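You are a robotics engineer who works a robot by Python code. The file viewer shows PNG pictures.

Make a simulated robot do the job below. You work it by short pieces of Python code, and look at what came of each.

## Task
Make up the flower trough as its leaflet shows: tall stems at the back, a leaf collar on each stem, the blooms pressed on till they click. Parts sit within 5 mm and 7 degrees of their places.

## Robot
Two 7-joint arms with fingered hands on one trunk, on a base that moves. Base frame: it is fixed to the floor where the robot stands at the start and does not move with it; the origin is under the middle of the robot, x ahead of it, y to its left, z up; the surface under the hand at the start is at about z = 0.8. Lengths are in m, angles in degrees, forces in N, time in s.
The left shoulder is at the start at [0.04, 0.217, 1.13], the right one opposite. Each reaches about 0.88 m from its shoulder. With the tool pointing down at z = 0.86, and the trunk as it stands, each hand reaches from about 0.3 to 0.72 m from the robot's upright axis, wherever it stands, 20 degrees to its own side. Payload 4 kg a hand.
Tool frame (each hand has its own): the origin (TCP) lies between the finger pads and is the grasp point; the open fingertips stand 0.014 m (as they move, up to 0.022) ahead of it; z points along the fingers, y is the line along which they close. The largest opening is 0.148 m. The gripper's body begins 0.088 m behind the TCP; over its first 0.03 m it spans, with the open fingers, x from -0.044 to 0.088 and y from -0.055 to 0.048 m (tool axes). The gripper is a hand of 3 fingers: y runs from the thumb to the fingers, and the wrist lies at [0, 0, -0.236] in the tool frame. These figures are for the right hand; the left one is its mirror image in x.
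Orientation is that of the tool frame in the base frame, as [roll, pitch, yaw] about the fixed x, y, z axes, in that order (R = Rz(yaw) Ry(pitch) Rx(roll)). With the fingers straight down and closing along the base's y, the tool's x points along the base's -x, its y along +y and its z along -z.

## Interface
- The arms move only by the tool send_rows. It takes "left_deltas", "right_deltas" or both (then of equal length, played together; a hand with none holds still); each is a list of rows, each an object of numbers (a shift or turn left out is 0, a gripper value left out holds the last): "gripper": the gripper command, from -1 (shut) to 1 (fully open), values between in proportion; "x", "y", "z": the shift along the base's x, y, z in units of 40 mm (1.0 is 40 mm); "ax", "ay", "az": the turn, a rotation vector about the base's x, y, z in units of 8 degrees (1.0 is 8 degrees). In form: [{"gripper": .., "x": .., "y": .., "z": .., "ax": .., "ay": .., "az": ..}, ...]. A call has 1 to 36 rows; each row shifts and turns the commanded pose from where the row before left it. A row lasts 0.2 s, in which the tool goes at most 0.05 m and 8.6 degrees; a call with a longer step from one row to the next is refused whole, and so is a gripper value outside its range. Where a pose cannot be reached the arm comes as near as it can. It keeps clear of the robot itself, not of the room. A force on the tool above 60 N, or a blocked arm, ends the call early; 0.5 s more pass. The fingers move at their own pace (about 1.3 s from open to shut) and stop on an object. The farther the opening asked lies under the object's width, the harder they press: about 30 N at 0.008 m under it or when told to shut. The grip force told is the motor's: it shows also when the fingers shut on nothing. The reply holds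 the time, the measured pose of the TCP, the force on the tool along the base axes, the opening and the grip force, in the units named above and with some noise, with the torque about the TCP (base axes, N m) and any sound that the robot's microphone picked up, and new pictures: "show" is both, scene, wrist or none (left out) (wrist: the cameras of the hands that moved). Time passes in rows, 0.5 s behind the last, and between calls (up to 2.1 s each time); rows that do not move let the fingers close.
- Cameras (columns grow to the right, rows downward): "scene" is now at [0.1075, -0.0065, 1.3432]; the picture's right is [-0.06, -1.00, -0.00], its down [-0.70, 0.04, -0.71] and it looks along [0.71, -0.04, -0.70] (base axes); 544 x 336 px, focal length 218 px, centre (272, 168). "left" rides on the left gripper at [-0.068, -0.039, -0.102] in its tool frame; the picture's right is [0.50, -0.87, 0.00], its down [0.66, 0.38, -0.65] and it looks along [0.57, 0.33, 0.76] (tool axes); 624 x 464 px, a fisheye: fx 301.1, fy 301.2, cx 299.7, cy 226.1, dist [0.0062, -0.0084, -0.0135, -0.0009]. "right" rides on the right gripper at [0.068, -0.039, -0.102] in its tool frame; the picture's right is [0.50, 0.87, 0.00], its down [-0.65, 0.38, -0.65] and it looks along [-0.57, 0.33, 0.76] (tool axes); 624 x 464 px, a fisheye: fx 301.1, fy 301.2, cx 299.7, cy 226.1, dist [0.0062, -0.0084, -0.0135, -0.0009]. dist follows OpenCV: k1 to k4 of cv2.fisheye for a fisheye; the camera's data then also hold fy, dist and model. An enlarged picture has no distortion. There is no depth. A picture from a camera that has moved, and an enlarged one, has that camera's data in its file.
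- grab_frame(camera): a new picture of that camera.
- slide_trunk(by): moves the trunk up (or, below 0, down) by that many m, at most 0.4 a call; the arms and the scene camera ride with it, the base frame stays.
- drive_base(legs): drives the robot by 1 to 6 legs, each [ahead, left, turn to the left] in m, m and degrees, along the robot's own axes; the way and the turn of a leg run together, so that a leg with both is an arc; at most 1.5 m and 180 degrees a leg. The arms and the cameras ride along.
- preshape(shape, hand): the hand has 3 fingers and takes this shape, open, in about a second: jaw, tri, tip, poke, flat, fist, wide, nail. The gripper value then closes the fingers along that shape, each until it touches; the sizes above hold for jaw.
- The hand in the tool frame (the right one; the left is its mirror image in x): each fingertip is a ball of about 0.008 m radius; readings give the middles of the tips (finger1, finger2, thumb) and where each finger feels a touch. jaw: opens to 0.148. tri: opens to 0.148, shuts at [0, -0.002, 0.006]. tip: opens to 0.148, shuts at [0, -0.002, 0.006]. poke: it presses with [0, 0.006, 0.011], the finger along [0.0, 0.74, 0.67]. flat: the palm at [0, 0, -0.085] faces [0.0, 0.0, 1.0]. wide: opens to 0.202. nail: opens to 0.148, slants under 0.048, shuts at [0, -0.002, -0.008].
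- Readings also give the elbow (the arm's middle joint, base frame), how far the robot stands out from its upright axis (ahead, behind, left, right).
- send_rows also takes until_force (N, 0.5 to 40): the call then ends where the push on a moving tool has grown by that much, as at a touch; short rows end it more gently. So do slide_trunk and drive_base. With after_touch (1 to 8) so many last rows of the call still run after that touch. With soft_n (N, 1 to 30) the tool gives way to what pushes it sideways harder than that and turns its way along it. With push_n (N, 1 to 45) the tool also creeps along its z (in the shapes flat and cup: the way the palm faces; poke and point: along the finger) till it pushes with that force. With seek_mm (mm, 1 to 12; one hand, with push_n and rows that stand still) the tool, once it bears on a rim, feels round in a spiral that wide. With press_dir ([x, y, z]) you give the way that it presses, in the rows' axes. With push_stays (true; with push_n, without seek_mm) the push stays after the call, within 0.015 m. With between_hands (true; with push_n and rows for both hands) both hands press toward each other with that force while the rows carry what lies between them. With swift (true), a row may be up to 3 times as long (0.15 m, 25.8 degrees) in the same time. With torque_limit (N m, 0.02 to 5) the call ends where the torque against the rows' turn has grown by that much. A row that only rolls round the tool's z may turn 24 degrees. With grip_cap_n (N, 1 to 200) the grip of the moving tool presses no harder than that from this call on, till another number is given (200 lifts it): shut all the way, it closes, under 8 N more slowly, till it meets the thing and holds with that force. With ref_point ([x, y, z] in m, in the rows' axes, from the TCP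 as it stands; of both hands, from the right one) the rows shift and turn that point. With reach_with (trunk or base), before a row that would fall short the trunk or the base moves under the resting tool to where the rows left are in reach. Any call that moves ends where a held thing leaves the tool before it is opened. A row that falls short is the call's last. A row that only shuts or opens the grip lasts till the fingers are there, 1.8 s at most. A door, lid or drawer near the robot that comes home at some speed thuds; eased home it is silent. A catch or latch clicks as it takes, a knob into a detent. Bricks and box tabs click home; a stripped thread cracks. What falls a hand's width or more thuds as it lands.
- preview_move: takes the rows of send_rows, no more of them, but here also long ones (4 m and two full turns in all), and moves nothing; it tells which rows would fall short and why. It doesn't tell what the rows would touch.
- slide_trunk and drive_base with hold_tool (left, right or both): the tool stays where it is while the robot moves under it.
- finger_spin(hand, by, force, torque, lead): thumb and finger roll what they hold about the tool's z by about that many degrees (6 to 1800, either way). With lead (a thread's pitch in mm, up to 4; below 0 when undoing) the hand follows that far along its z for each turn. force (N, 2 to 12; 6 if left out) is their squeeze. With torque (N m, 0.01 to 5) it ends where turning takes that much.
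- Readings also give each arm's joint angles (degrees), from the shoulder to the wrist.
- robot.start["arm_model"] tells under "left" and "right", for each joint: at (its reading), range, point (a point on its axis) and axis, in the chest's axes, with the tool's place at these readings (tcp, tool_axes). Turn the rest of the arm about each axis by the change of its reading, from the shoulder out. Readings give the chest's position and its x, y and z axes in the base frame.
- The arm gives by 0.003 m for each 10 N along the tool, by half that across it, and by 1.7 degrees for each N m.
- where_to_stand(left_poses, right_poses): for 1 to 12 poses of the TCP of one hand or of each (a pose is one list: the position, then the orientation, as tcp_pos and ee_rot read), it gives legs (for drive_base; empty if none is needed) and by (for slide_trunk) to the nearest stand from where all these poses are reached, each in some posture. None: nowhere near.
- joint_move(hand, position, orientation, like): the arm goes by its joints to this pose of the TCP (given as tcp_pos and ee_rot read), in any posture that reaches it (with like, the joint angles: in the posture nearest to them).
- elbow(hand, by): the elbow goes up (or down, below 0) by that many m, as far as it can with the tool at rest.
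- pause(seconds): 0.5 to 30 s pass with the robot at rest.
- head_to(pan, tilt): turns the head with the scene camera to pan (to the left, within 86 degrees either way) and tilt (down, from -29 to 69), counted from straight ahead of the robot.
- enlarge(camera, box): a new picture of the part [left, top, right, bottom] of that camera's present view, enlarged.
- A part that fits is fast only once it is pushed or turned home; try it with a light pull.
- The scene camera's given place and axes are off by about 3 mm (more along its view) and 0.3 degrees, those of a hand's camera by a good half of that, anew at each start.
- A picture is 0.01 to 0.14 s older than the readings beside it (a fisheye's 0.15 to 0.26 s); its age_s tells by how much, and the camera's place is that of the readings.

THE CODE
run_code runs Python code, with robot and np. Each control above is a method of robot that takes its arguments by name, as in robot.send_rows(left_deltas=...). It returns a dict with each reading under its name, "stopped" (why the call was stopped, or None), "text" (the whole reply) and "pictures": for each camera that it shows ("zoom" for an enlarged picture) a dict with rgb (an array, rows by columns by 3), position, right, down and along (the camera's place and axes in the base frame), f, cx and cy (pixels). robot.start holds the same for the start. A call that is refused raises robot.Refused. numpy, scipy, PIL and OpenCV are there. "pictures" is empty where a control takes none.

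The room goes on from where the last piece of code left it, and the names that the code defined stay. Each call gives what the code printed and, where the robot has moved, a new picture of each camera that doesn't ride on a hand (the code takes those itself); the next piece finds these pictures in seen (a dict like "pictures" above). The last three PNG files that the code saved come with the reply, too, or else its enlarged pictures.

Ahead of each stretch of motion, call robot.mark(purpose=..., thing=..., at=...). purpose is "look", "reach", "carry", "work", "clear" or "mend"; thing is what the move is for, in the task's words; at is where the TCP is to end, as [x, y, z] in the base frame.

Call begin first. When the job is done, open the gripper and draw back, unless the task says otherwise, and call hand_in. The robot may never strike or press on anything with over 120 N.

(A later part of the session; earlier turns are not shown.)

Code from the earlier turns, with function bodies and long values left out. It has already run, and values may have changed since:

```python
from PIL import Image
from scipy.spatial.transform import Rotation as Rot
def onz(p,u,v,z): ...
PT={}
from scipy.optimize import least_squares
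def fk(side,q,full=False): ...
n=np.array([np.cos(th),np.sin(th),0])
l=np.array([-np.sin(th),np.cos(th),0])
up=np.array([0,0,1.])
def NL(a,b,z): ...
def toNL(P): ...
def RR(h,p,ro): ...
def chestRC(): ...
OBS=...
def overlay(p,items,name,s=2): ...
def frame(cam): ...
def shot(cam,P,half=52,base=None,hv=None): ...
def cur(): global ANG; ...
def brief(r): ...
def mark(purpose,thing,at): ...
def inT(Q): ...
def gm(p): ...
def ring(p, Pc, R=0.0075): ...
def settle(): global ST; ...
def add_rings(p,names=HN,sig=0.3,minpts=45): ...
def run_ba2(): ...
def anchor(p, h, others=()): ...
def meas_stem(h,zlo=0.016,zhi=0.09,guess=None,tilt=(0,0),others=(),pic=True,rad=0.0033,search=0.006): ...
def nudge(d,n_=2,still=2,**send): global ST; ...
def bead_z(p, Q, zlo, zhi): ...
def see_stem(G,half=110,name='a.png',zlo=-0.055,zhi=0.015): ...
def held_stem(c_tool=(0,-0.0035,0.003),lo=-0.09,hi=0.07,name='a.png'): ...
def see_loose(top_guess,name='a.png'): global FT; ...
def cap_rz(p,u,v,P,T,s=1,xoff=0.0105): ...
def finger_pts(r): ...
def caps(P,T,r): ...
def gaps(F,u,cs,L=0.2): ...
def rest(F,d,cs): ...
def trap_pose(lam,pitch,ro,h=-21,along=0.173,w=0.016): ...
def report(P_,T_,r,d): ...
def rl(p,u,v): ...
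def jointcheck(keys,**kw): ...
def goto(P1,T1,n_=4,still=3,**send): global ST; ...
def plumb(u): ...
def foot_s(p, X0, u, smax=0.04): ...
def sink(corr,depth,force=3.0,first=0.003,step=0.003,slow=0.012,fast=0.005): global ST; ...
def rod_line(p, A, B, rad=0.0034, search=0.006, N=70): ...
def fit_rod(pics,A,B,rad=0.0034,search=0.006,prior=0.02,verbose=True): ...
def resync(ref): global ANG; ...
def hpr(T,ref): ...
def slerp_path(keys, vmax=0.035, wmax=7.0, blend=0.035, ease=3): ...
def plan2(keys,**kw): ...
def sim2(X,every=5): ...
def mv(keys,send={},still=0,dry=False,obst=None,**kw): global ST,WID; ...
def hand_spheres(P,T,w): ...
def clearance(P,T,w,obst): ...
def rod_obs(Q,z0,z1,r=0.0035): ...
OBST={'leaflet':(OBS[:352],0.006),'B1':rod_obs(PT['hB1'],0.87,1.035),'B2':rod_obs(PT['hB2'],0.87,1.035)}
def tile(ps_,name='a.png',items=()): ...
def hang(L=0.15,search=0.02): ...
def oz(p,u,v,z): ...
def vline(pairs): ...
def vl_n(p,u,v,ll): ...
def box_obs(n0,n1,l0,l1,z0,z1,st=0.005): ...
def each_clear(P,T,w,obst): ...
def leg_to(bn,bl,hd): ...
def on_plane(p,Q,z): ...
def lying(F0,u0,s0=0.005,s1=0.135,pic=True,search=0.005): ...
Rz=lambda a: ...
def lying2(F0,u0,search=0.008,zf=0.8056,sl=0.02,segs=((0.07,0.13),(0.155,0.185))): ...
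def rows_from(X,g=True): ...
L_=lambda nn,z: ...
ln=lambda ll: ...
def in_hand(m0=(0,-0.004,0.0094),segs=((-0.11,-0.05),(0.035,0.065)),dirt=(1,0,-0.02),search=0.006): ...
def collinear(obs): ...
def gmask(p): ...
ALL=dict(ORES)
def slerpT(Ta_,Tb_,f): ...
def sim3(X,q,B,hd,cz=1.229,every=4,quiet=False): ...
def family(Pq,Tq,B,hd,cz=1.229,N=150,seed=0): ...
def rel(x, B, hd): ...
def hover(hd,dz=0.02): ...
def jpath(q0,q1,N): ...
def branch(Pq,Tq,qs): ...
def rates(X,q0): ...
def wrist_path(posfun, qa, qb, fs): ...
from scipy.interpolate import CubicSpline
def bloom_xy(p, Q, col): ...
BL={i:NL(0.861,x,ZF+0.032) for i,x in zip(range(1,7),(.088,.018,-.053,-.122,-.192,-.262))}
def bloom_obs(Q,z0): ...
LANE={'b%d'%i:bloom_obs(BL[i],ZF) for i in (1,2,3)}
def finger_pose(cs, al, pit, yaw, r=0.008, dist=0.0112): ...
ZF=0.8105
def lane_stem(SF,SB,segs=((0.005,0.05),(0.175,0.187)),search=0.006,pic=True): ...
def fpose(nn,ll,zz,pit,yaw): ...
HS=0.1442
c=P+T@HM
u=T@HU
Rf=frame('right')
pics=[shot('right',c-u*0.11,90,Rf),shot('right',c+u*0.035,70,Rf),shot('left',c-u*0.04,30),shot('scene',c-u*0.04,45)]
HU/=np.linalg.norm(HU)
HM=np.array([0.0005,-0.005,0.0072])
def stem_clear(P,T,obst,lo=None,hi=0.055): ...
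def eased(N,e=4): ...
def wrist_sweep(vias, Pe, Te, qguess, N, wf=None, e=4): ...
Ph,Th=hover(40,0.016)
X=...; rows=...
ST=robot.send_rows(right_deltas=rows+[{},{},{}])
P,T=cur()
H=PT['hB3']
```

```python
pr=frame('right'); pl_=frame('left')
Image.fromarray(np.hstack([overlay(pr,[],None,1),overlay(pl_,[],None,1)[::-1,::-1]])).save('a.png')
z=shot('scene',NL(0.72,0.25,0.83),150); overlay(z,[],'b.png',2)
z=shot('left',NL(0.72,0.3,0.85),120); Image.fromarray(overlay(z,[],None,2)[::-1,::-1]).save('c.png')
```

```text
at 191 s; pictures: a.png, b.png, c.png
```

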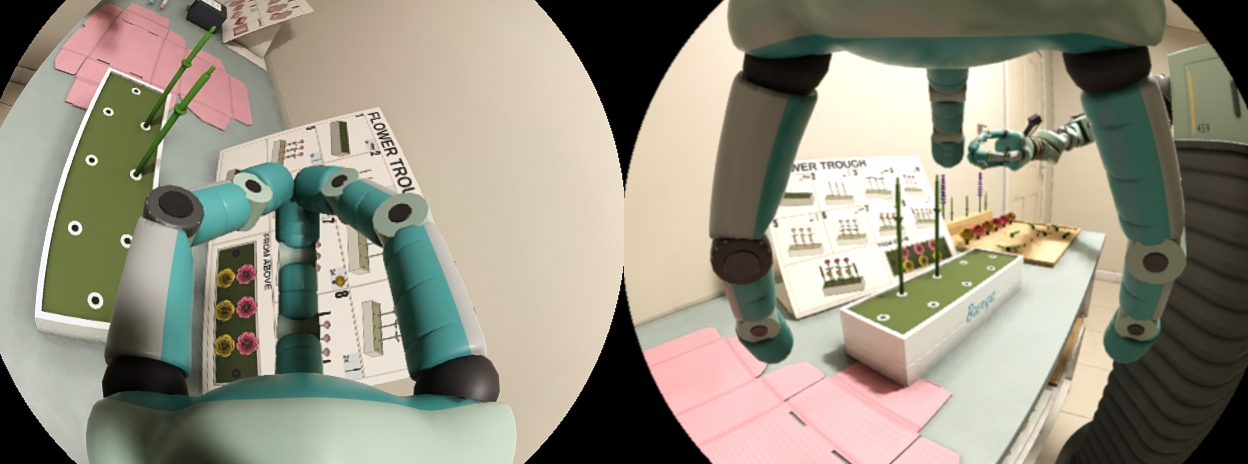

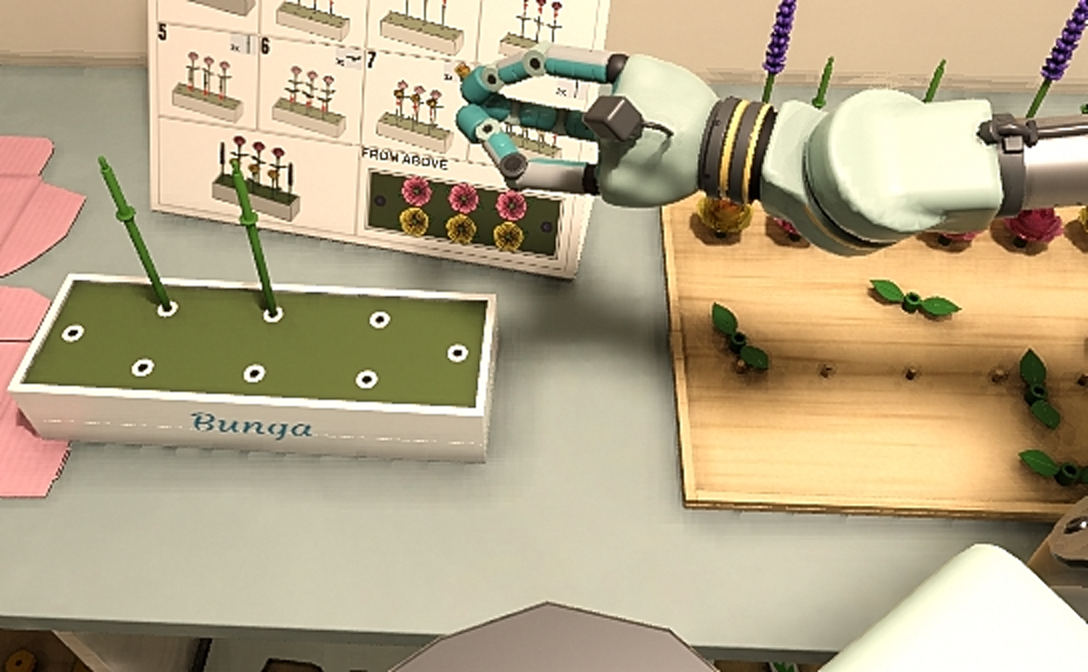

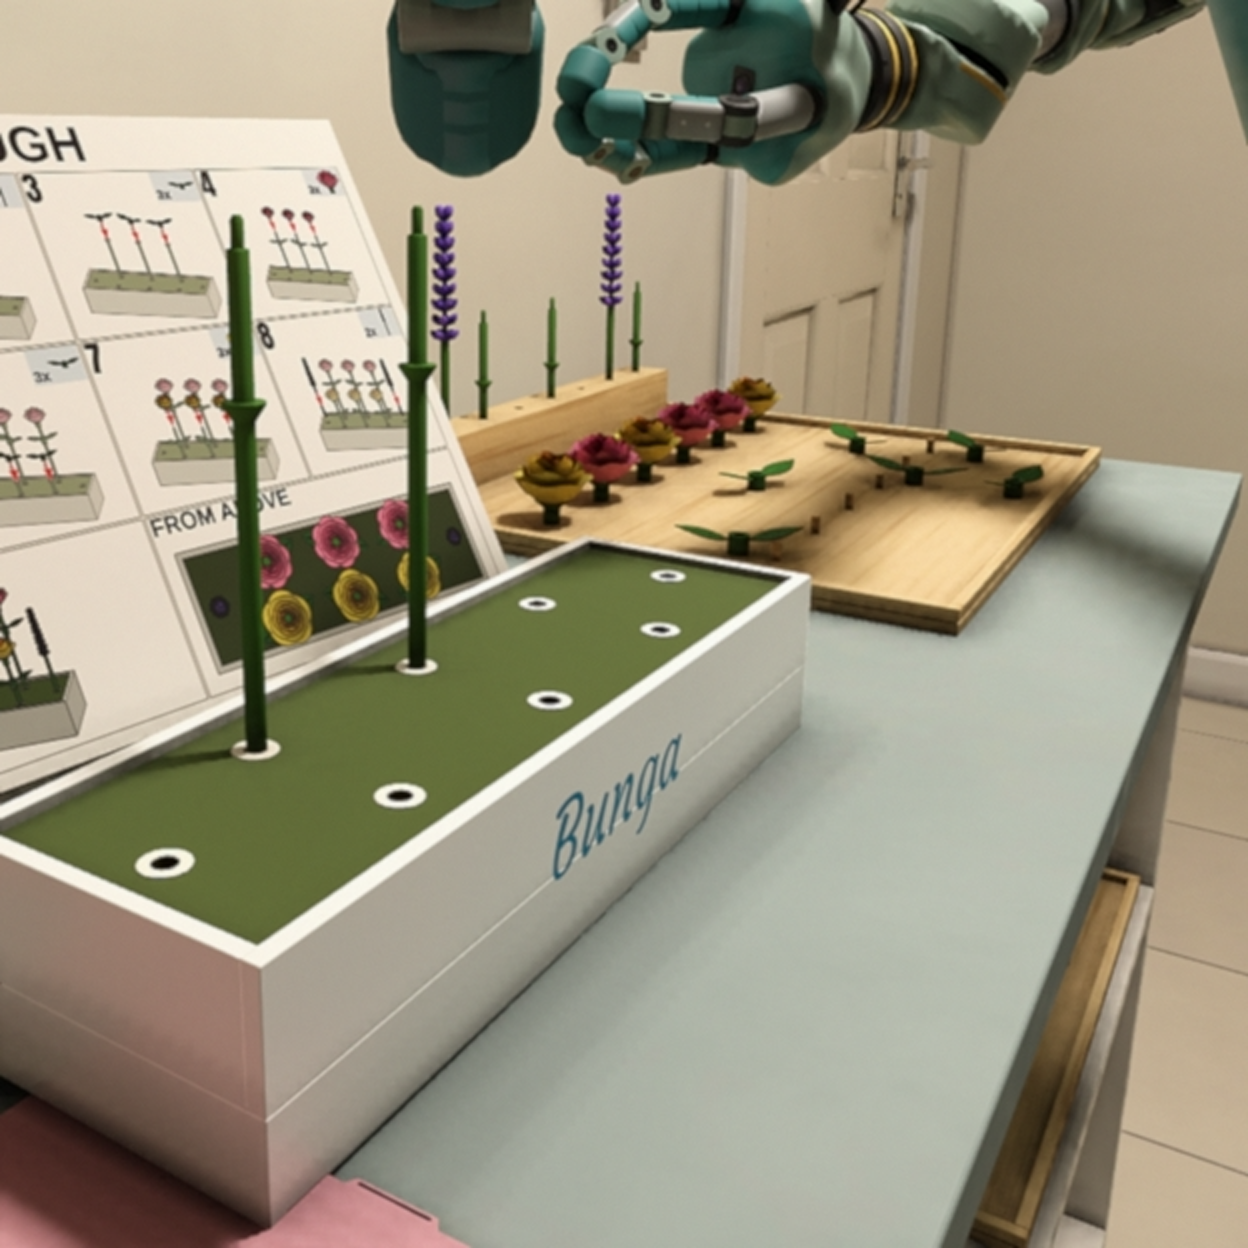

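```python
Rf=frame('right')
a=shot('right',NL(0.76,0.45,0.805),75,Rf); b=shot('right',NL(0.76,0.25,0.805),110,Rf); c_=shot('scene',NL(0.77,0.42,0.81),60); d_=shot('left',NL(0.77,0.55,0.81),70)
tile([a,b,d_,c_])
z=shot('scene',NL(0.45,0.2,0.3),150); overlay(z,[],'b.png',2)
```

```text
at 191 s; pictures: a.png, b.png
```

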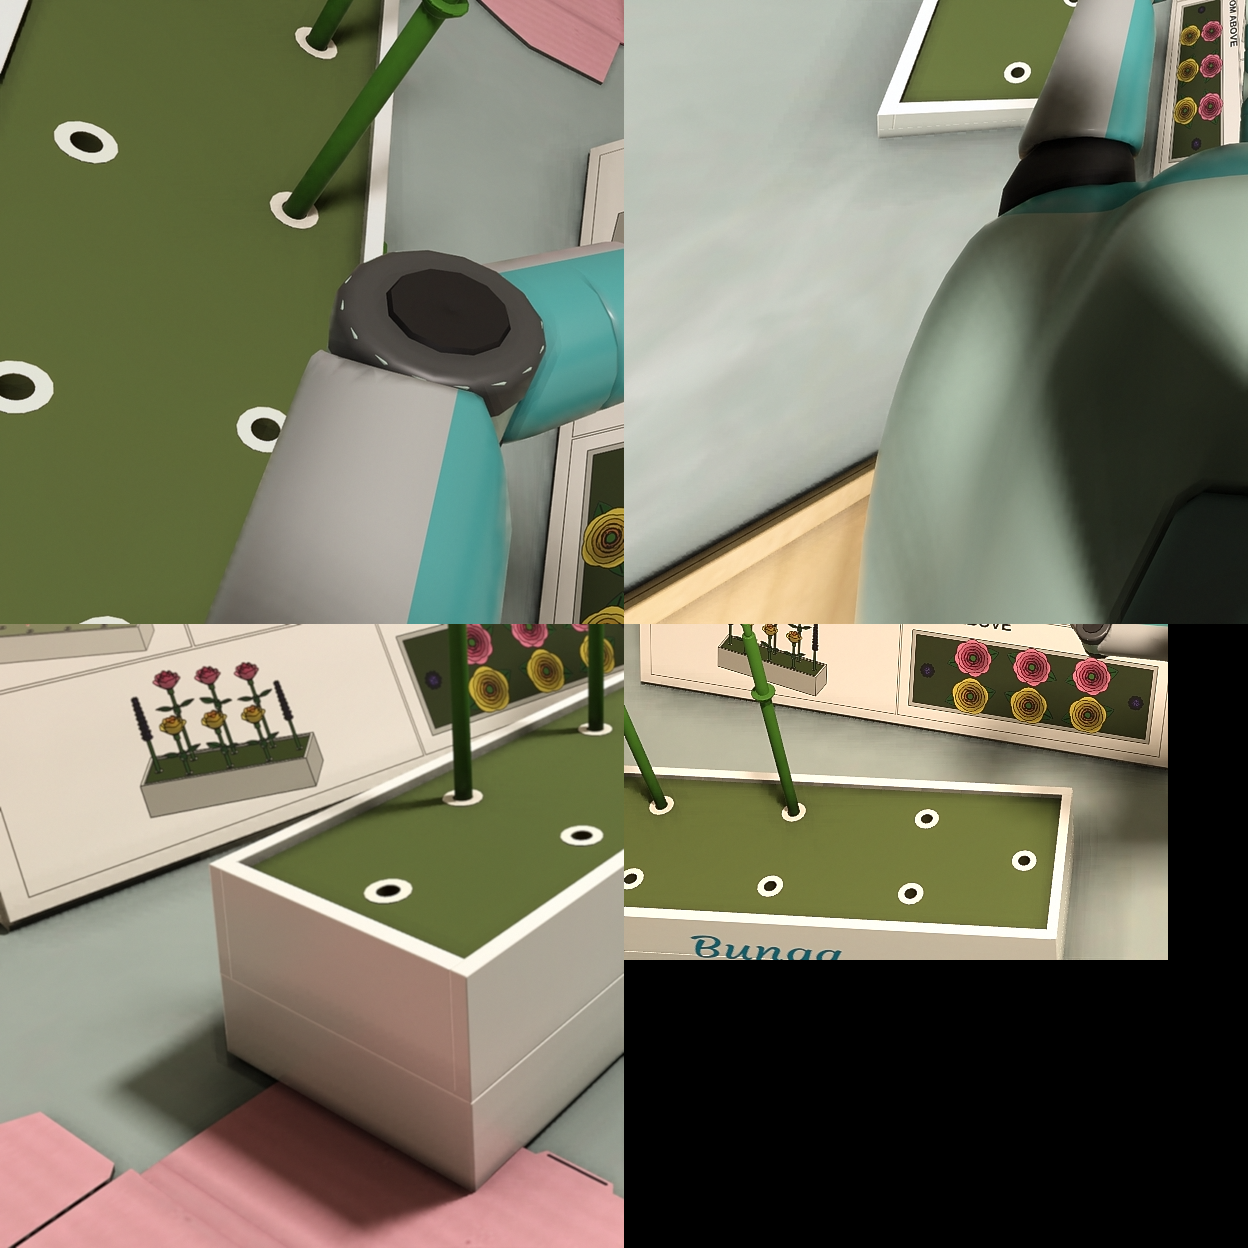

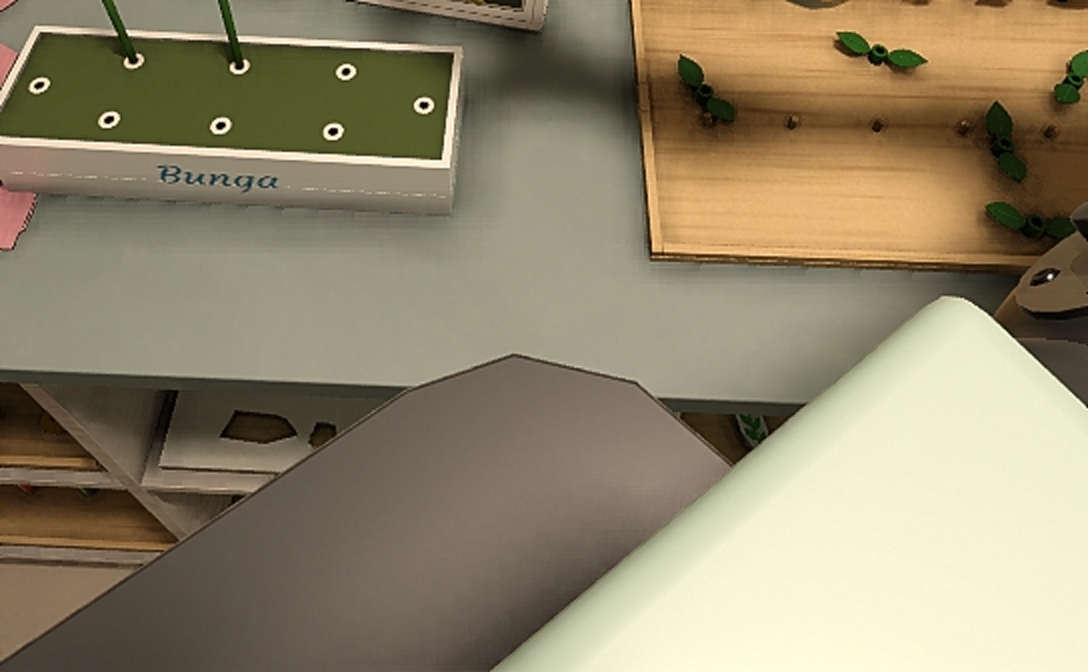

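```python
print(toNL(a['position']),toNL(onz(a,386,247,0.809)),toNL(onz(a,384,247,0.872)))
a2=shot('right',onz(a,386,247,0.809),15,Rf); tile([a2])
P,T=cur(); print(toNL(P),hpr(T,(50,10,-10)))
print(OBS.shape)
```

```text
[0.635  0.2214 1.1377] [0.7625 0.4903 0.809 ] [0.7374 0.4385 0.872 ]
[0.7248 0.2904 1.0701] [ 46.9882   7.0843 -16.6171]
(406, 3)
at 191 s; pictures: a.png
```

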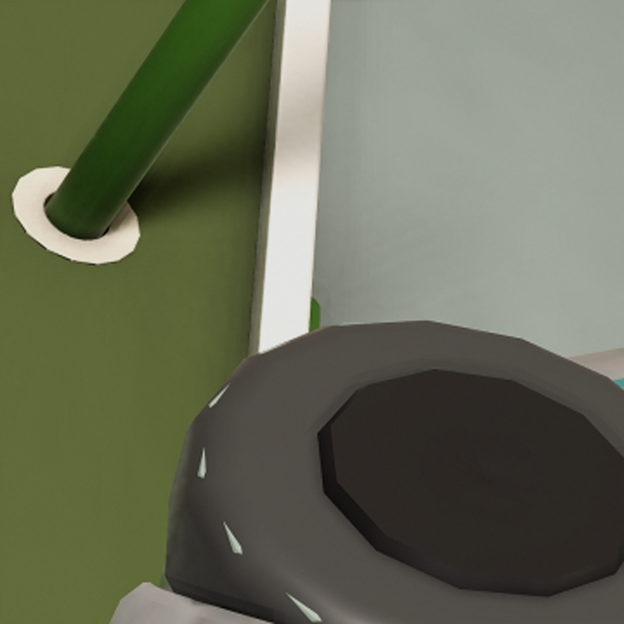

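```python
Bc=np.array(ST['robot x, y, heading'][:2]+[0]); hc=ST['robot x, y, heading'][2]; C,Rb=chestRC()
def show_family(Pq,Tq,N=80,step=2):
    f=family(Pq,Tq,C,hc,cz=C[2],N=N); out=[]
    for q in f:
        pts=fk('right',q,True)[2]; out.append((toNL(Rb@pts[3]+C),q))
    out=[o for o in out if o[1][5]<0]; out.sort(key=lambda o:-o[0][2]); last=None
    for e,q in out:
        if last is None or np.linalg.norm(e-last)>0.03: print('   ',np.round(q).astype(int),'el',e.round(2)); last=e
print('top-down lane'); show_family(NL(0.77,0.30,0.82),RR(-21,87,-90))
print('top-down open table'); show_family(NL(0.70,0.21,0.82),RR(-21,88,-90))
print('top-down open table, x away'); show_family(NL(0.70,0.21,0.82),RR(-21,88,0))
print('top-down open table, x diag'); show_family(NL(0.70,0.21,0.82),RR(25,88,0))
for hd in (15,30): print('side',hd); show_family(PT['hB3']+up*0.12,RR(hd,0,0))
```

```text
top-down lane
    [ 98 -14 144  85 -96 -44 -12] el [0.57 0.34 1.26]
    [  98   33 -143   85  114  -50   95] el [0.69 0.11 1.25]
    [ 94 -19 134  85 -84 -53 -12] el [0.55 0.36 1.24]
    [  88   40 -123   85  106  -66  101] el [0.69 0.07 1.21]
    [ 72  44 -94  85 100 -86 105] el [0.68 0.05 1.14]
    [  50   39  -56   85   94 -112  108] el [0.65 0.04 1.05]
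    [  47  -20   49   85   -2 -126   37] el [0.48 0.32 1.01]
    [  42  -15   39   85   14 -136   50] el [0.49 0.29 0.98]
    [  38   -9   28   85   31 -145   65] el [0.5  0.25 0.96]
    [  34   19  -13   85   84 -148  107] el [0.57 0.11 0.96]
    [  37   -7   25   85   37 -148   70] el [0.5  0.24 0.96]
    [  34   17  -10   85   82 -150  107] el [0.56 0.12 0.96]
    [  36   -5   22   85   43 -151   75] el [0.5  0.23 0.95]
top-down open table
    [101 -13 144 109 -69 -43 -49] el [0.58 0.34 1.28]
    [ 101   48 -144  109   92  -52  113] el [0.69 0.02 1.26]
    [  89   55 -125  109   92  -67  114] el [ 0.68 -0.02  1.21]
    [  73   59 -102  109   93  -81  115] el [ 0.67 -0.05  1.16]
    [ 52  58 -73 109  95 -98 116] el [ 0.64 -0.06  1.11]
    [  21   38  -20  109  102 -144  123] el [ 0.56 -0.02  0.97]
    [  35  -20   48  109   19 -149   40] el [0.44 0.29 0.96]
    [  31  -16   41  109   35 -161   56] el [0.44 0.26 0.94]
top-down open table, x away
    [101 -13 144 109 -69 -43  41] el [0.58 0.34 1.28]
    [ 101   48 -144  109   92  -52 -157] el [0.69 0.02 1.26]
    [ 96 -18 136 109 -63 -54  47] el [0.56 0.36 1.25]
    [  29   48  -37  109   98 -125 -151] el [ 0.6  -0.05  1.02]
    [  35  -20   48  109   19 -149  130] el [0.44 0.29 0.96]
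    [  19   31  -11  109  108 -161 -141] el [0.54 0.   0.94]
    [  31  -16   42  109   35 -160  145] el [0.44 0.26 0.94]
top-down open table, x diag
    [ 98 -15 139 109 -65 -52  -2] el [0.57 0.35 1.26]
    [ 100   50 -143  109   92  -52  156] el [0.69 0.01 1.25]
    [ 94 -19 133 109 -61 -58   2] el [0.56 0.36 1.24]
    [  88   56 -123  109   93  -66  156] el [ 0.68 -0.03  1.21]
    [ 71  60 -99 109  93 -80 157] el [ 0.66 -0.05  1.16]
    [  41   56  -57  109   95 -105  159] el [ 0.63 -0.07  1.07]
    [  36  -20   50  109   20 -150   83] el [0.44 0.29 0.96]
    [  18   32  -11  109  106 -157  169] el [ 0.54 -0.    0.95]
side 15
    [  78   36 -134  127   15 -133  -99] el [0.68 0.09 1.15]
    [  66   42 -118  127    1 -120 -118] el [0.67 0.04 1.11]
    [  58   45 -107  127   -6 -112 -129] el [0.65 0.02 1.08]
    [  35   45  -77  127  -18  -92 -152] el [ 0.6  -0.02  1.01]
    [  20   40  -56  127  -24  -78 -169] el [ 0.55 -0.03  0.96]
    [  6  29 -35 127 -26 -61 169] el [ 0.47 -0.02  0.91]
    [ -4 -20  11 127  32 -40  63] el [0.26 0.17 0.89]
    [ -2  15 -18 127 -19 -46 141] el [0.39 0.02 0.88]
    [ -5 -10   3 127  15 -37  85] el [0.29 0.12 0.87]
    [ -5  -1  -5 127   0 -37 107] el [0.32 0.08 0.87]
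side 30
    [  82   45 -140  125  -15 -103 -110] el [0.69 0.04 1.17]
    [  76   49 -130  125  -20  -96 -118] el [0.68 0.01 1.15]
    [  38   55  -79  125  -31  -66 -151] el [ 0.61 -0.07  1.05]
    [  19   50  -53  125  -30  -52 -169] el [ 0.56 -0.08  1.  ]
    [  7  41 -34 125 -23 -41 169] el [ 0.51 -0.08  0.95]
    [ -3  22 -12 125  10 -32 117] el [ 0.41 -0.03  0.89]
    [  2 -20  26 125  67 -66  51] el [0.29 0.19 0.89]
    [ -4  16  -6 125  24 -33 100] el [ 0.39 -0.    0.88]
    [ -1 -11  17 125  60 -55  58] el [0.31 0.13 0.87]
    [ -3  -3   9 125  52 -46  67] el [0.33 0.09 0.87]
at 191 s; pictures: none, as the robot has not moved
```

```python
def rpy(T): return [float(x) for x in Rot.from_matrix(T).as_euler('xyz',degrees=True)]
q0=np.array(ST['right_joint angles'],float)
Pl=NL(0.775,0.29,0.92); Tl=RR(-21,84,-90)
q1,e=branch(Pl,Tl,[55,45,-65,95,97,-105,112]); print(np.round(q1),e)
for i,(p_,t_) in enumerate(jpath(q0,q1,10)):
    print(toNL(p_).round(3),toNL(t_[:,2]).round(2),clearance(p_,t_,0.002,ALL))
```

```text
[  66.   47.  -67.   95.  107. -117.  119.] 0.00018124041830407635
[0.721 0.289 1.073] [ 0.37  0.92 -0.12] (0.15844908332632418, 'B2', [0.0, -9.0, 6.0])
[0.698 0.314 1.061] [ 0.21  0.97 -0.15] (0.13349440484833688, 'B2', [0.0, -9.0, 6.0])
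[0.677 0.332 1.043] [ 0.06  0.97 -0.22] (0.11569275939722483, 'B2', [8.0, 4.0, 6.0])
[0.659 0.344 1.019] [-0.08  0.95 -0.31] (0.10727114434855696, 'B2', [8.0, 4.0, 6.0])
[0.648 0.349 0.993] [-0.19  0.88 -0.43] (0.09282166180388773, 'trough', [-37.0, 22.0, -40.0])
[0.645 0.349 0.965] [-0.26  0.79 -0.56] (0.0717245842111777, 'trough', [-37.0, 22.0, -40.0])
[0.652 0.342 0.939] [-0.28  0.66 -0.7 ] (0.04613871985261715, 'trough', [-8.0, 4.0, 6.0])
[0.669 0.332 0.918] [-0.25  0.51 -0.82] (0.025755774068194057, 'trough', [-8.0, 4.0, 6.0])
[0.696 0.319 0.906] [-0.17  0.35 -0.92] (0.014503260620756955, 'trough', [-8.0, 4.0, 6.0])
[0.733 0.304 0.906] [-0.05  0.17 -0.98] (0.015929657731629368, 'trough', [-8.0, 4.0, 6.0])
[0.775 0.29  0.92 ] [ 0.1   0.   -0.99] (0.04132580904688593, 'trough', [0.0, -9.0, 6.0])
at 191 s; pictures: none, as the robot has not moved
```

```python
Pl=NL(0.785,0.27,0.965); Tl=RR(-21,84,-90)
q1,e=branch(Pl,Tl,[60,55,-70,100,100,-105,115]); print(np.round(q1),e)
print([ (round(clearance(p_,t_,0.002,ALL)[0],3)) for p_,t_ in jpath(q0,q1,10)])
mark('mend','dropped tall stem: reach to the lane behind the trough',Pl)
ST=robot.joint_move(hand='right',position=[float(x) for x in Pl],orientation=rpy(Tl),like=[float(x) for x in q1]); brief(ST); WID=0.0
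settle()
P,T=cur(); print(toNL(P)); Rf=frame('right'); overlay(Rf,[],'a.png',2)
a=shot('right',NL(0.76,0.38,0.805),110,Rf); overlay(a,[],'b.png',2);
```

```text
[  73.   51.  -71.   96.  114. -118.  119.] 6.0873967990501175e-06
[0.158, 0.135, 0.118, 0.109, 0.107, 0.091, 0.07, 0.055, 0.048, 0.056, 0.081]
t 194.8 stop None F [0.1, -0.7, 0.9] M [-0.01, 0.03, 0.01] w 0.0 grip 5.1 q [  73   52  -71   98  115 -118  119] el [0.68 0.   1.17]
    right_fingertips: [[0.0049, 0.003, 0.007], [-0.0052, 0.0023, 0.0065], [0.0, -0.008, 0.0066]]
[0.786  0.2699 0.9655]
at 195 s; pictures: scene, a.png, b.png
```

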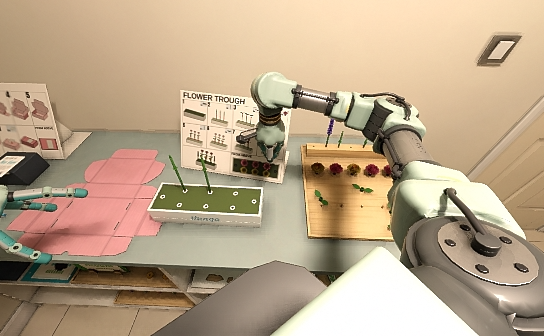

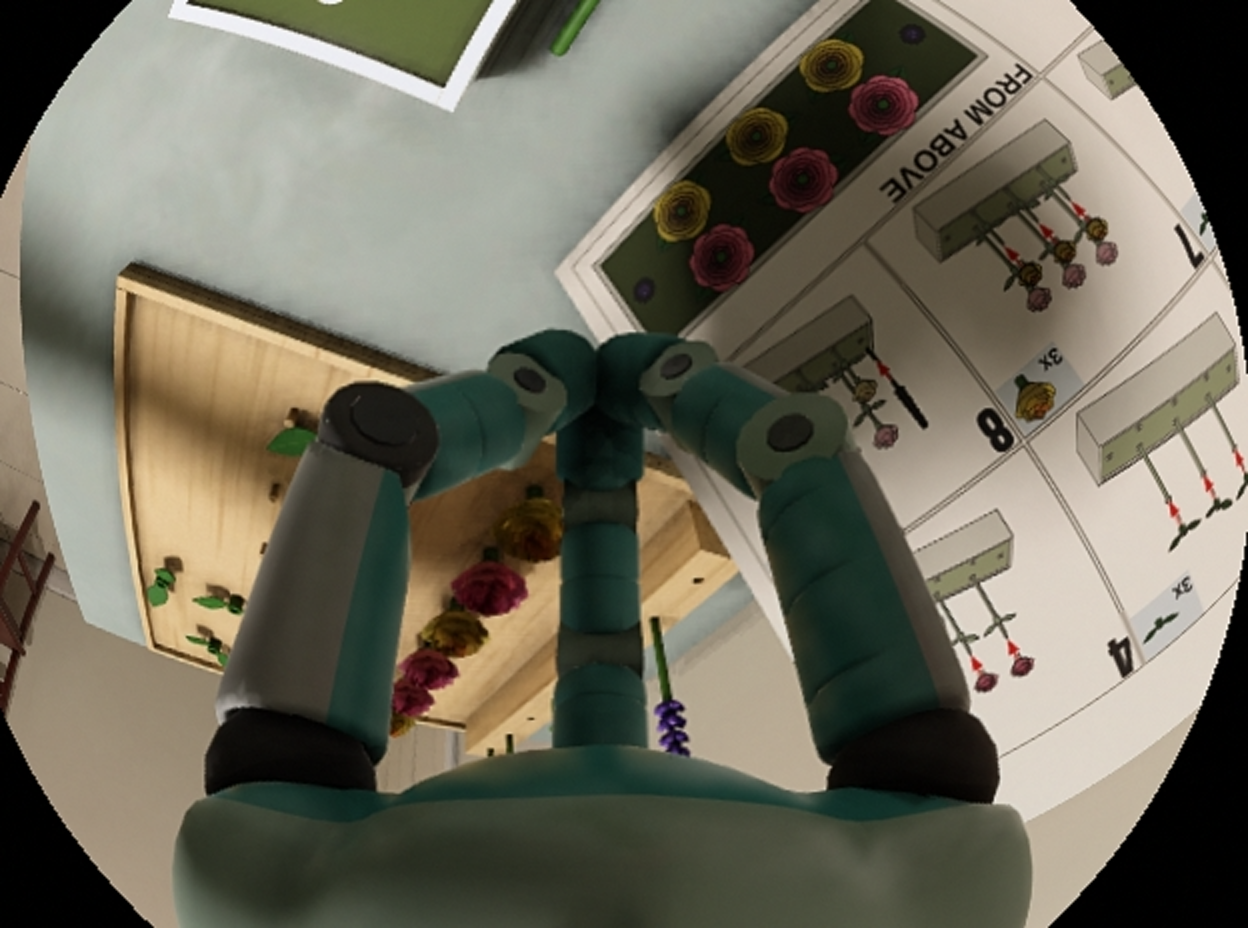

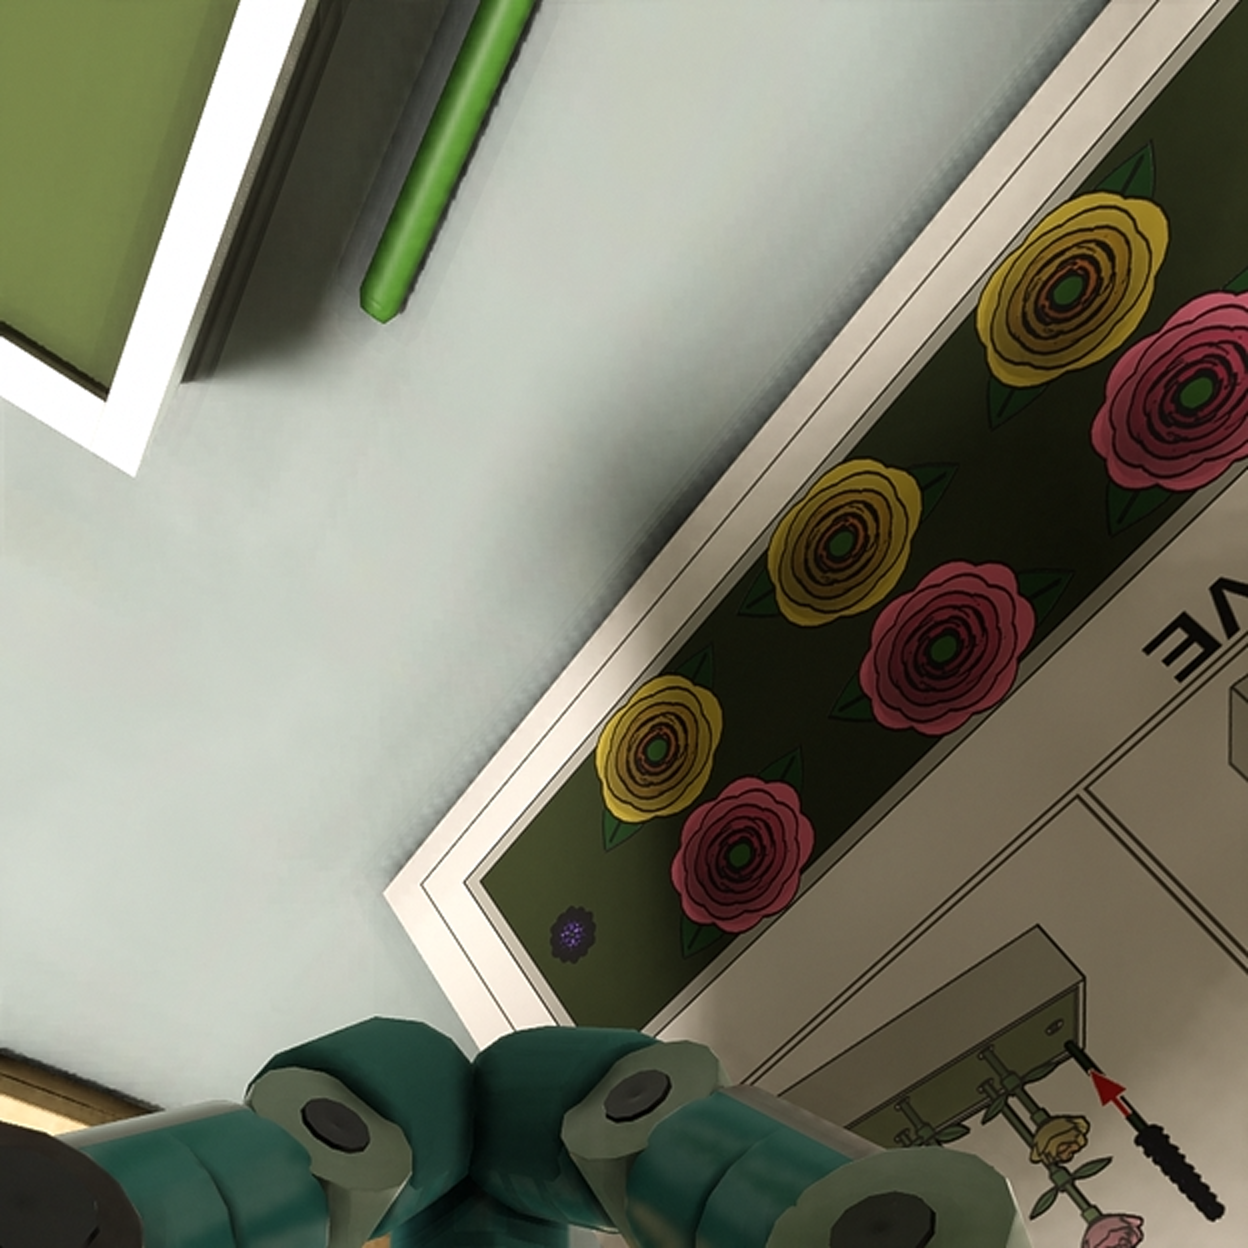

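```python
ZT=0.802
def onz2(p,u,v,z): return onz(p,(u+.5)/2-.5,(v+.5)/2-.5,z)
print('foot',toNL(onz2(a,382,308,ZT+0.0035)),'shaft',toNL(onz2(a,506,5,ZT+0.0045)))
print('trough top corner',toNL(onz2(a,135,476,0.872)),'top edge',toNL(onz2(a,304,3,0.872)),'foot corner',toNL(onz2(a,184,382,ZT)),toNL(onz2(a,214,377,ZT)),toNL(onz2(a,355,10,ZT)))
print('leaflet',toNL(onz2(a,385,893,ZT+0.002)),toNL(onz2(a,1112,3,ZT+0.002)))
print(toNL(a['position']))
b=shot('right',NL(0.75,0.31,0.81),40,Rf); tile([b])
```

```text
foot [0.755  0.3205 0.8055] shaft [0.7544 0.3612 0.8065]
trough top corner [0.7299 0.2932 0.872 ] top edge [0.7305 0.3443 0.872 ] foot corner [0.7302 0.2941 0.802 ] [0.7344 0.2973 0.802 ] [0.7355 0.3496 0.802 ]
leaflet [0.8041 0.2275 0.804 ] [0.8352 0.4096 0.804 ]
[0.7358 0.3388 1.0661]
at 195 s; pictures: a.png
```

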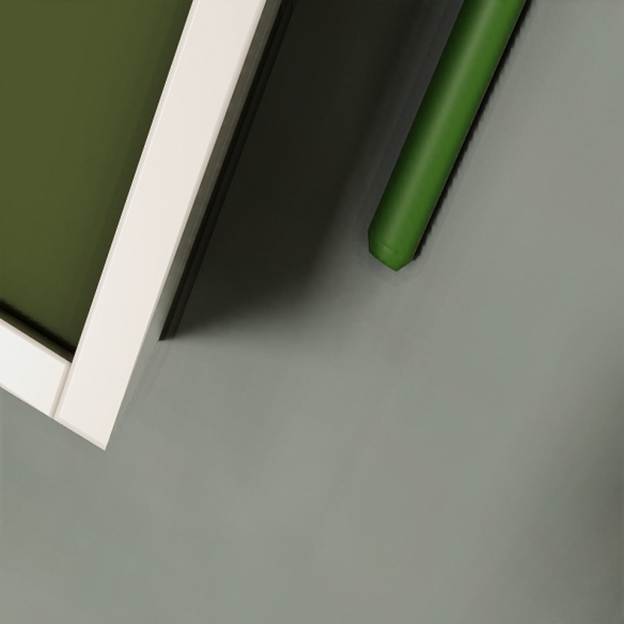

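```python
def hand_spheres(P,T,w):
    r=8+w*500; t=(r-5.5)/25; out=[]
    fp=np.array([[r,6],[18.7+20.6*t,-16.5],[40.7+16.5*min(t,1)+9*max(t-1,0),-39.7-4*t],[36,-90]])*1e-3
    for ph in (30,150,270):
        e=np.array([np.cos(np.radians(ph)),np.sin(np.radians(ph)),0]); e2=np.array([-e[1],e[0],0]); pts=[e*a+np.array([0,0,b]) for a,b in fp]
        for i in range(3):
            for k in np.linspace(0,1,5): out.append((*(pts[i]*(1-k)+pts[i+1]*k),(0.009+0.0015*k) if i==0 else 0.0105 if i==1 else 0.0115))
        for s in (-1,1): out.append((*(e*(r+16)*1e-3+e2*s*0.005+[0,0,-0.007]),0.006))
        for z in (-0.10,-0.115): out.append((*(e*0.032+[0,0,z]),0.019))
    for z,R_ in ((-0.115,0.036),(-0.135,0.038),(-0.16,0.035),(-0.19,0.04),(-0.236,0.05)): out.append((0,0,z,R_))
    out+= [(0.073,-0.042,-0.109,0.017),(0.045,-0.026,-0.115,0.008)]
    o=np.array(out); return P+o[:,:3]@T.T,o[:,3]
def quad_obs(A,B,C_,D,st=0.005):
    na=int(np.linalg.norm(B-A)/st)+2; nb=int(np.linalg.norm(D-A)/st)+2
    return np.array([(A*(1-a)+B*a)*(1-b)+(D*(1-a)+C_*a)*b for a in np.linspace(0,1,na) for b in np.linspace(0,1,nb)]),0.0
TB={}
TB['wall']=quad_obs(NL(.730,.293,.802),NL(.735,.64,.802),NL(.735,.64,.872),NL(.730,.293,.872),0.003)
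TB['end']=quad_obs(NL(.730,.293,.802),NL(.618,.295,.802),NL(.618,.295,.872),NL(.730,.293,.872),0.003)
TB['leaflet']=quad_obs(NL(.804,.2275,.803),NL(.869,.633,.803),NL(1.013,.611,1.066),NL(.948,.2055,1.066),0.005)
TB['tray']=box_obs(0.59,1.0,0.13,0.14,0.81,0.82,0.005)
for k_ in ('B1','B2'): TB[k_]=OBST[k_]
def groove(Pf,hd,tilt,s=0.014):
    # pose with the stem (foot at Pf, pointing hd degrees from n toward l) in the closed tips' groove; tip = tool -x
    u_=n*np.cos(np.radians(hd))+l*np.sin(np.radians(hd)); Tq=RR(-21+hd+90,90-tilt,-90)
    return Pf+u_*s+up*0.0003-Tq@np.array([0,-0.0028,0.0145]),Tq
F0=NL(0.755,0.3205,ZT+0.00345)
DP=[(0.755,0.3205,91,18),(0.757,0.295,91,17),(0.756,0.265,90,13),(0.752,0.235,88,7),(0.735,0.205,79,3),(0.70,0.19,64,3),(0.655,0.19,46,3),(0.615,0.19,29,3),(0.585,0.19,15,3)]
q=np.array(ST['right_joint angles'],float); q[6]-=180
for nn,ll,hd,tl in DP:
    Pf=NL(nn,ll,F0[2]); Pq,Tq=groove(Pf,hd,tl); q,e=branch(Pq,Tq,q)
    u_=n*np.cos(np.radians(hd))+l*np.sin(np.radians(hd)); S=np.array([Pf+u_*s for s in np.linspace(0,0.2,81)])
    sc={k_:round(float(np.linalg.norm(S[:,None]-TB[k_][0][None],axis=2).min()*1e3)) for k_ in ('wall','leaflet')}
    print(toNL(Pq).round(3),np.round(q),each_clear(Pq,Tq,0.0,TB),sc)
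```

```text
[0.757 0.335 0.82 ] [  62.   31.  -68.   56.  119. -113.  -86.] {'wall': 5.6, 'end': 8.6, 'leaflet': 16.6, 'tray': 135.9, 'B1': 170.1, 'B2': 89.7} {'wall': 18, 'leaflet': 63}
[0.758 0.309 0.82 ] [  61.   36.  -68.   62.  118. -112.  -86.] {'wall': 7.0, 'end': 9.3, 'leaflet': 13.5, 'tray': 117.2, 'B1': 195.2, 'B2': 113.7} {'wall': 21, 'leaflet': 57}
[0.757 0.279 0.821] [  58.   42.  -68.   73.  114. -108.  -82.] {'wall': 3.2, 'end': 6.9, 'leaflet': 16.1, 'tray': 100.0, 'B1': 223.8, 'B2': 140.9} {'wall': 24, 'leaflet': 53}
[0.751 0.249 0.82 ] [  55.   49.  -68.   85.  108. -104.  -77.] {'wall': -2.0, 'end': -2.0, 'leaflet': 21.5, 'tray': 73.1, 'B1': 251.9, 'B2': 167.9} {'wall': 24, 'leaflet': 53}
[0.736 0.219 0.82 ] [ 52.  55. -68.  96. 102. -99. -64.] {'wall': 23.3, 'end': 22.9, 'leaflet': 38.8, 'tray': 51.0, 'B1': 278.2, 'B2': 193.5} {'wall': 22, 'leaflet': 58}
[0.704 0.203 0.82 ] [ 50.  59. -69. 105. 100. -96. -45.] {'wall': 43.6, 'end': 37.2, 'leaflet': 77.9, 'tray': 40.5, 'B1': 291.6, 'B2': 206.6} {'wall': 18, 'leaflet': 39}
[0.663 0.201 0.82 ] [ 49.  61. -71. 114.  96. -95. -20.] {'wall': 64.1, 'end': 41.4, 'leaflet': 122.2, 'tray': 35.5, 'B1': 296.8, 'B2': 212.2} {'wall': 18, 'leaflet': 27}
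[0.626 0.199 0.82 ] [ 47.  62. -73. 122.  92. -95.   4.] {'wall': 89.2, 'end': 49.9, 'leaflet': 154.2, 'tray': 29.4, 'B1': 308.4, 'B2': 224.9} {'wall': 34, 'leaflet': 24}
[0.598 0.196 0.82 ] [ 45.  63. -74. 128.  88. -96.  25.] {'wall': 111.5, 'end': 59.8, 'leaflet': 173.6, 'tray': 25.4, 'B1': 322.0, 'B2': 239.5} {'wall': 62, 'leaflet': 28}
at 195 s; pictures: none, as the robot has not moved
```

```python
def groove(Pf,hd,tilt,s=0.018):
    u_=n*np.cos(np.radians(hd))+l*np.sin(np.radians(hd)); Tq=RR(-21+hd+90,90-tilt,-90)
    return Pf+u_*s+up*0.0003-Tq@np.array([0,-0.0025,0.015]),Tq
Pp,Tp=groove(F0,91,17); print(each_clear(Pp,Tp,0.004,TB))
P,T=cur()
keys=[(NL(0.772,0.275,0.945),RR(24,88,-90),0.004),(NL(0.765,0.285,0.925),RR(-21+90,90,-90),0.004),(NL(0.765,0.30,0.905),RR(125,82,-90),0.004),(Pp+up*0.055+n*0.008-l*0.01,Tp,0.004),(Pp+up*0.02+n*0.003,Tp,0.004),(Pp+up*0.009+n*0.001,Tp,0.004)]
X=mv(keys,dry=True,obst=TB,vmax=0.02,wmax=8.2,blend=0.015)
print([round(clearance(x[0],x[1],x[2],TB)[0]*1e3) for x in X])
```

```text
{'wall': 4.3, 'end': 8.3, 'leaflet': 19.3, 'tray': 140.1, 'B1': 164.8, 'B2': 84.5}
least clearance 5.5 mm ('wall', [-38.0, 22.0, -40.0]) row 27 of 27
27 every row is in reach
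right fingertips at the last pose, as now bent (base frame): [[0.821, 0.042, 0.824], [0.825, 0.051, 0.824], [0.833, 0.043, 0.82]]
0 [0.786 0.27  0.965] [  73.   51.  -70.   96.  114. -118.  118.] 0.0002 el [0.68 0.   1.17] wr [0.76 0.27 1.2 ]
5 [0.776 0.274 0.951] [  68.   50.  -65.   96.  115. -119.   85.] 0.0 el [0.68 0.01 1.15] wr [0.76 0.27 1.19]
10 [0.768 0.281 0.933] [  63.   47.  -60.   94.  115. -124.   47.] 0.0 el [0.67 0.02 1.13] wr [0.77 0.28 1.17]
15 [0.765 0.291 0.917] [  57.   44.  -52.   91.  114. -127.    6.] 0.0 el [0.66 0.03 1.1 ] wr [0.77 0.28 1.15]
20 [0.765 0.305 0.9  ] [  54.   39.  -44.   82.  117. -132.  -37.] 0.0 el [0.66 0.05 1.08] wr [0.8  0.29 1.13]
25 [0.761 0.336 0.849] [  54.   26.  -39.   60.  113. -139.  -73.] 0.0 el [0.64 0.13 1.06] wr [0.83 0.34 1.07]
27 [0.758 0.339 0.83 ] [  52.   24.  -37.   58.  108. -136.  -76.] 0.0002 el [0.64 0.14 1.05] wr [0.83 0.34 1.06]
[82, 82, 81, 79, 79, 76, 73, 68, 63, 59, 54, 50, 46, 43, 40, 38, 35, 33, 31, 29, 25, 22, 20, 19, 13, 9, 7, 6]
at 195 s; pictures: scene
```

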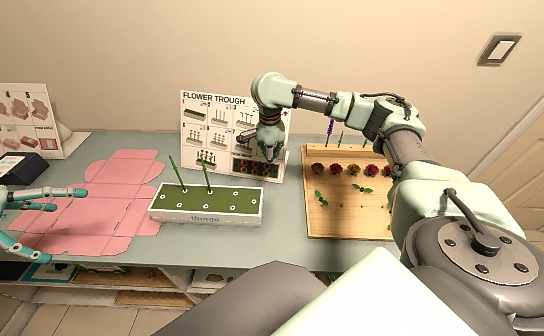

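```python
mark('mend','dropped tall stem: slide it out from behind the trough',Pp)
mv(keys,vmax=0.02,wmax=8.2,blend=0.015,still=3)
P,T=cur(); Rf=frame('right')
ZF_tray=ZF; ZF=ZT
u0=NL(np.cos(np.radians(91)),np.sin(np.radians(91)),0.02)
overlay(Rf,[([F0+u0*s for s in np.linspace(0,0.199,21)],(255,0,0)),([NL(.730+.0144*(x-.293),x,.872) for x in np.linspace(.293,.5,21)],(255,0,255)),([NL(.730+.0144*(x-.293),x,.802) for x in np.linspace(.293,.5,21)],(255,0,255))],'b.png',2)
pa=shot('right',F0+u0*0.03,90,Rf); pb=shot('right',F0+u0*0.14,70,Rf)
tile([pa,pb],items=[([F0,F0+u0*0.199],(255,0,0)),([F0],(0,0,255)),([F0+u0*0.1442],(0,0,255)),([F0+u0*0.199],(0,0,255))])
```

```text
rows 30 at [0.756  0.3399 0.8306] err mm [-1.7  1.3  0.8]
t 201.4 stop None F [-0.9, -0.5, 0.7] M [-0.02, 0.0, -0.02] w 0.0039 grip 0.0 q [  52   25  -38   61  110 -138  -73] el [0.64 0.13 1.04]
    right_mean force: [-0.15, 0.23, -0.1]
    right_fingertips: [[0.0084, 0.005, 0.0067], [-0.008, 0.005, 0.0056], [-0.0004, -0.0092, 0.006]]
at 201 s; pictures: scene, b.png, a.png
```

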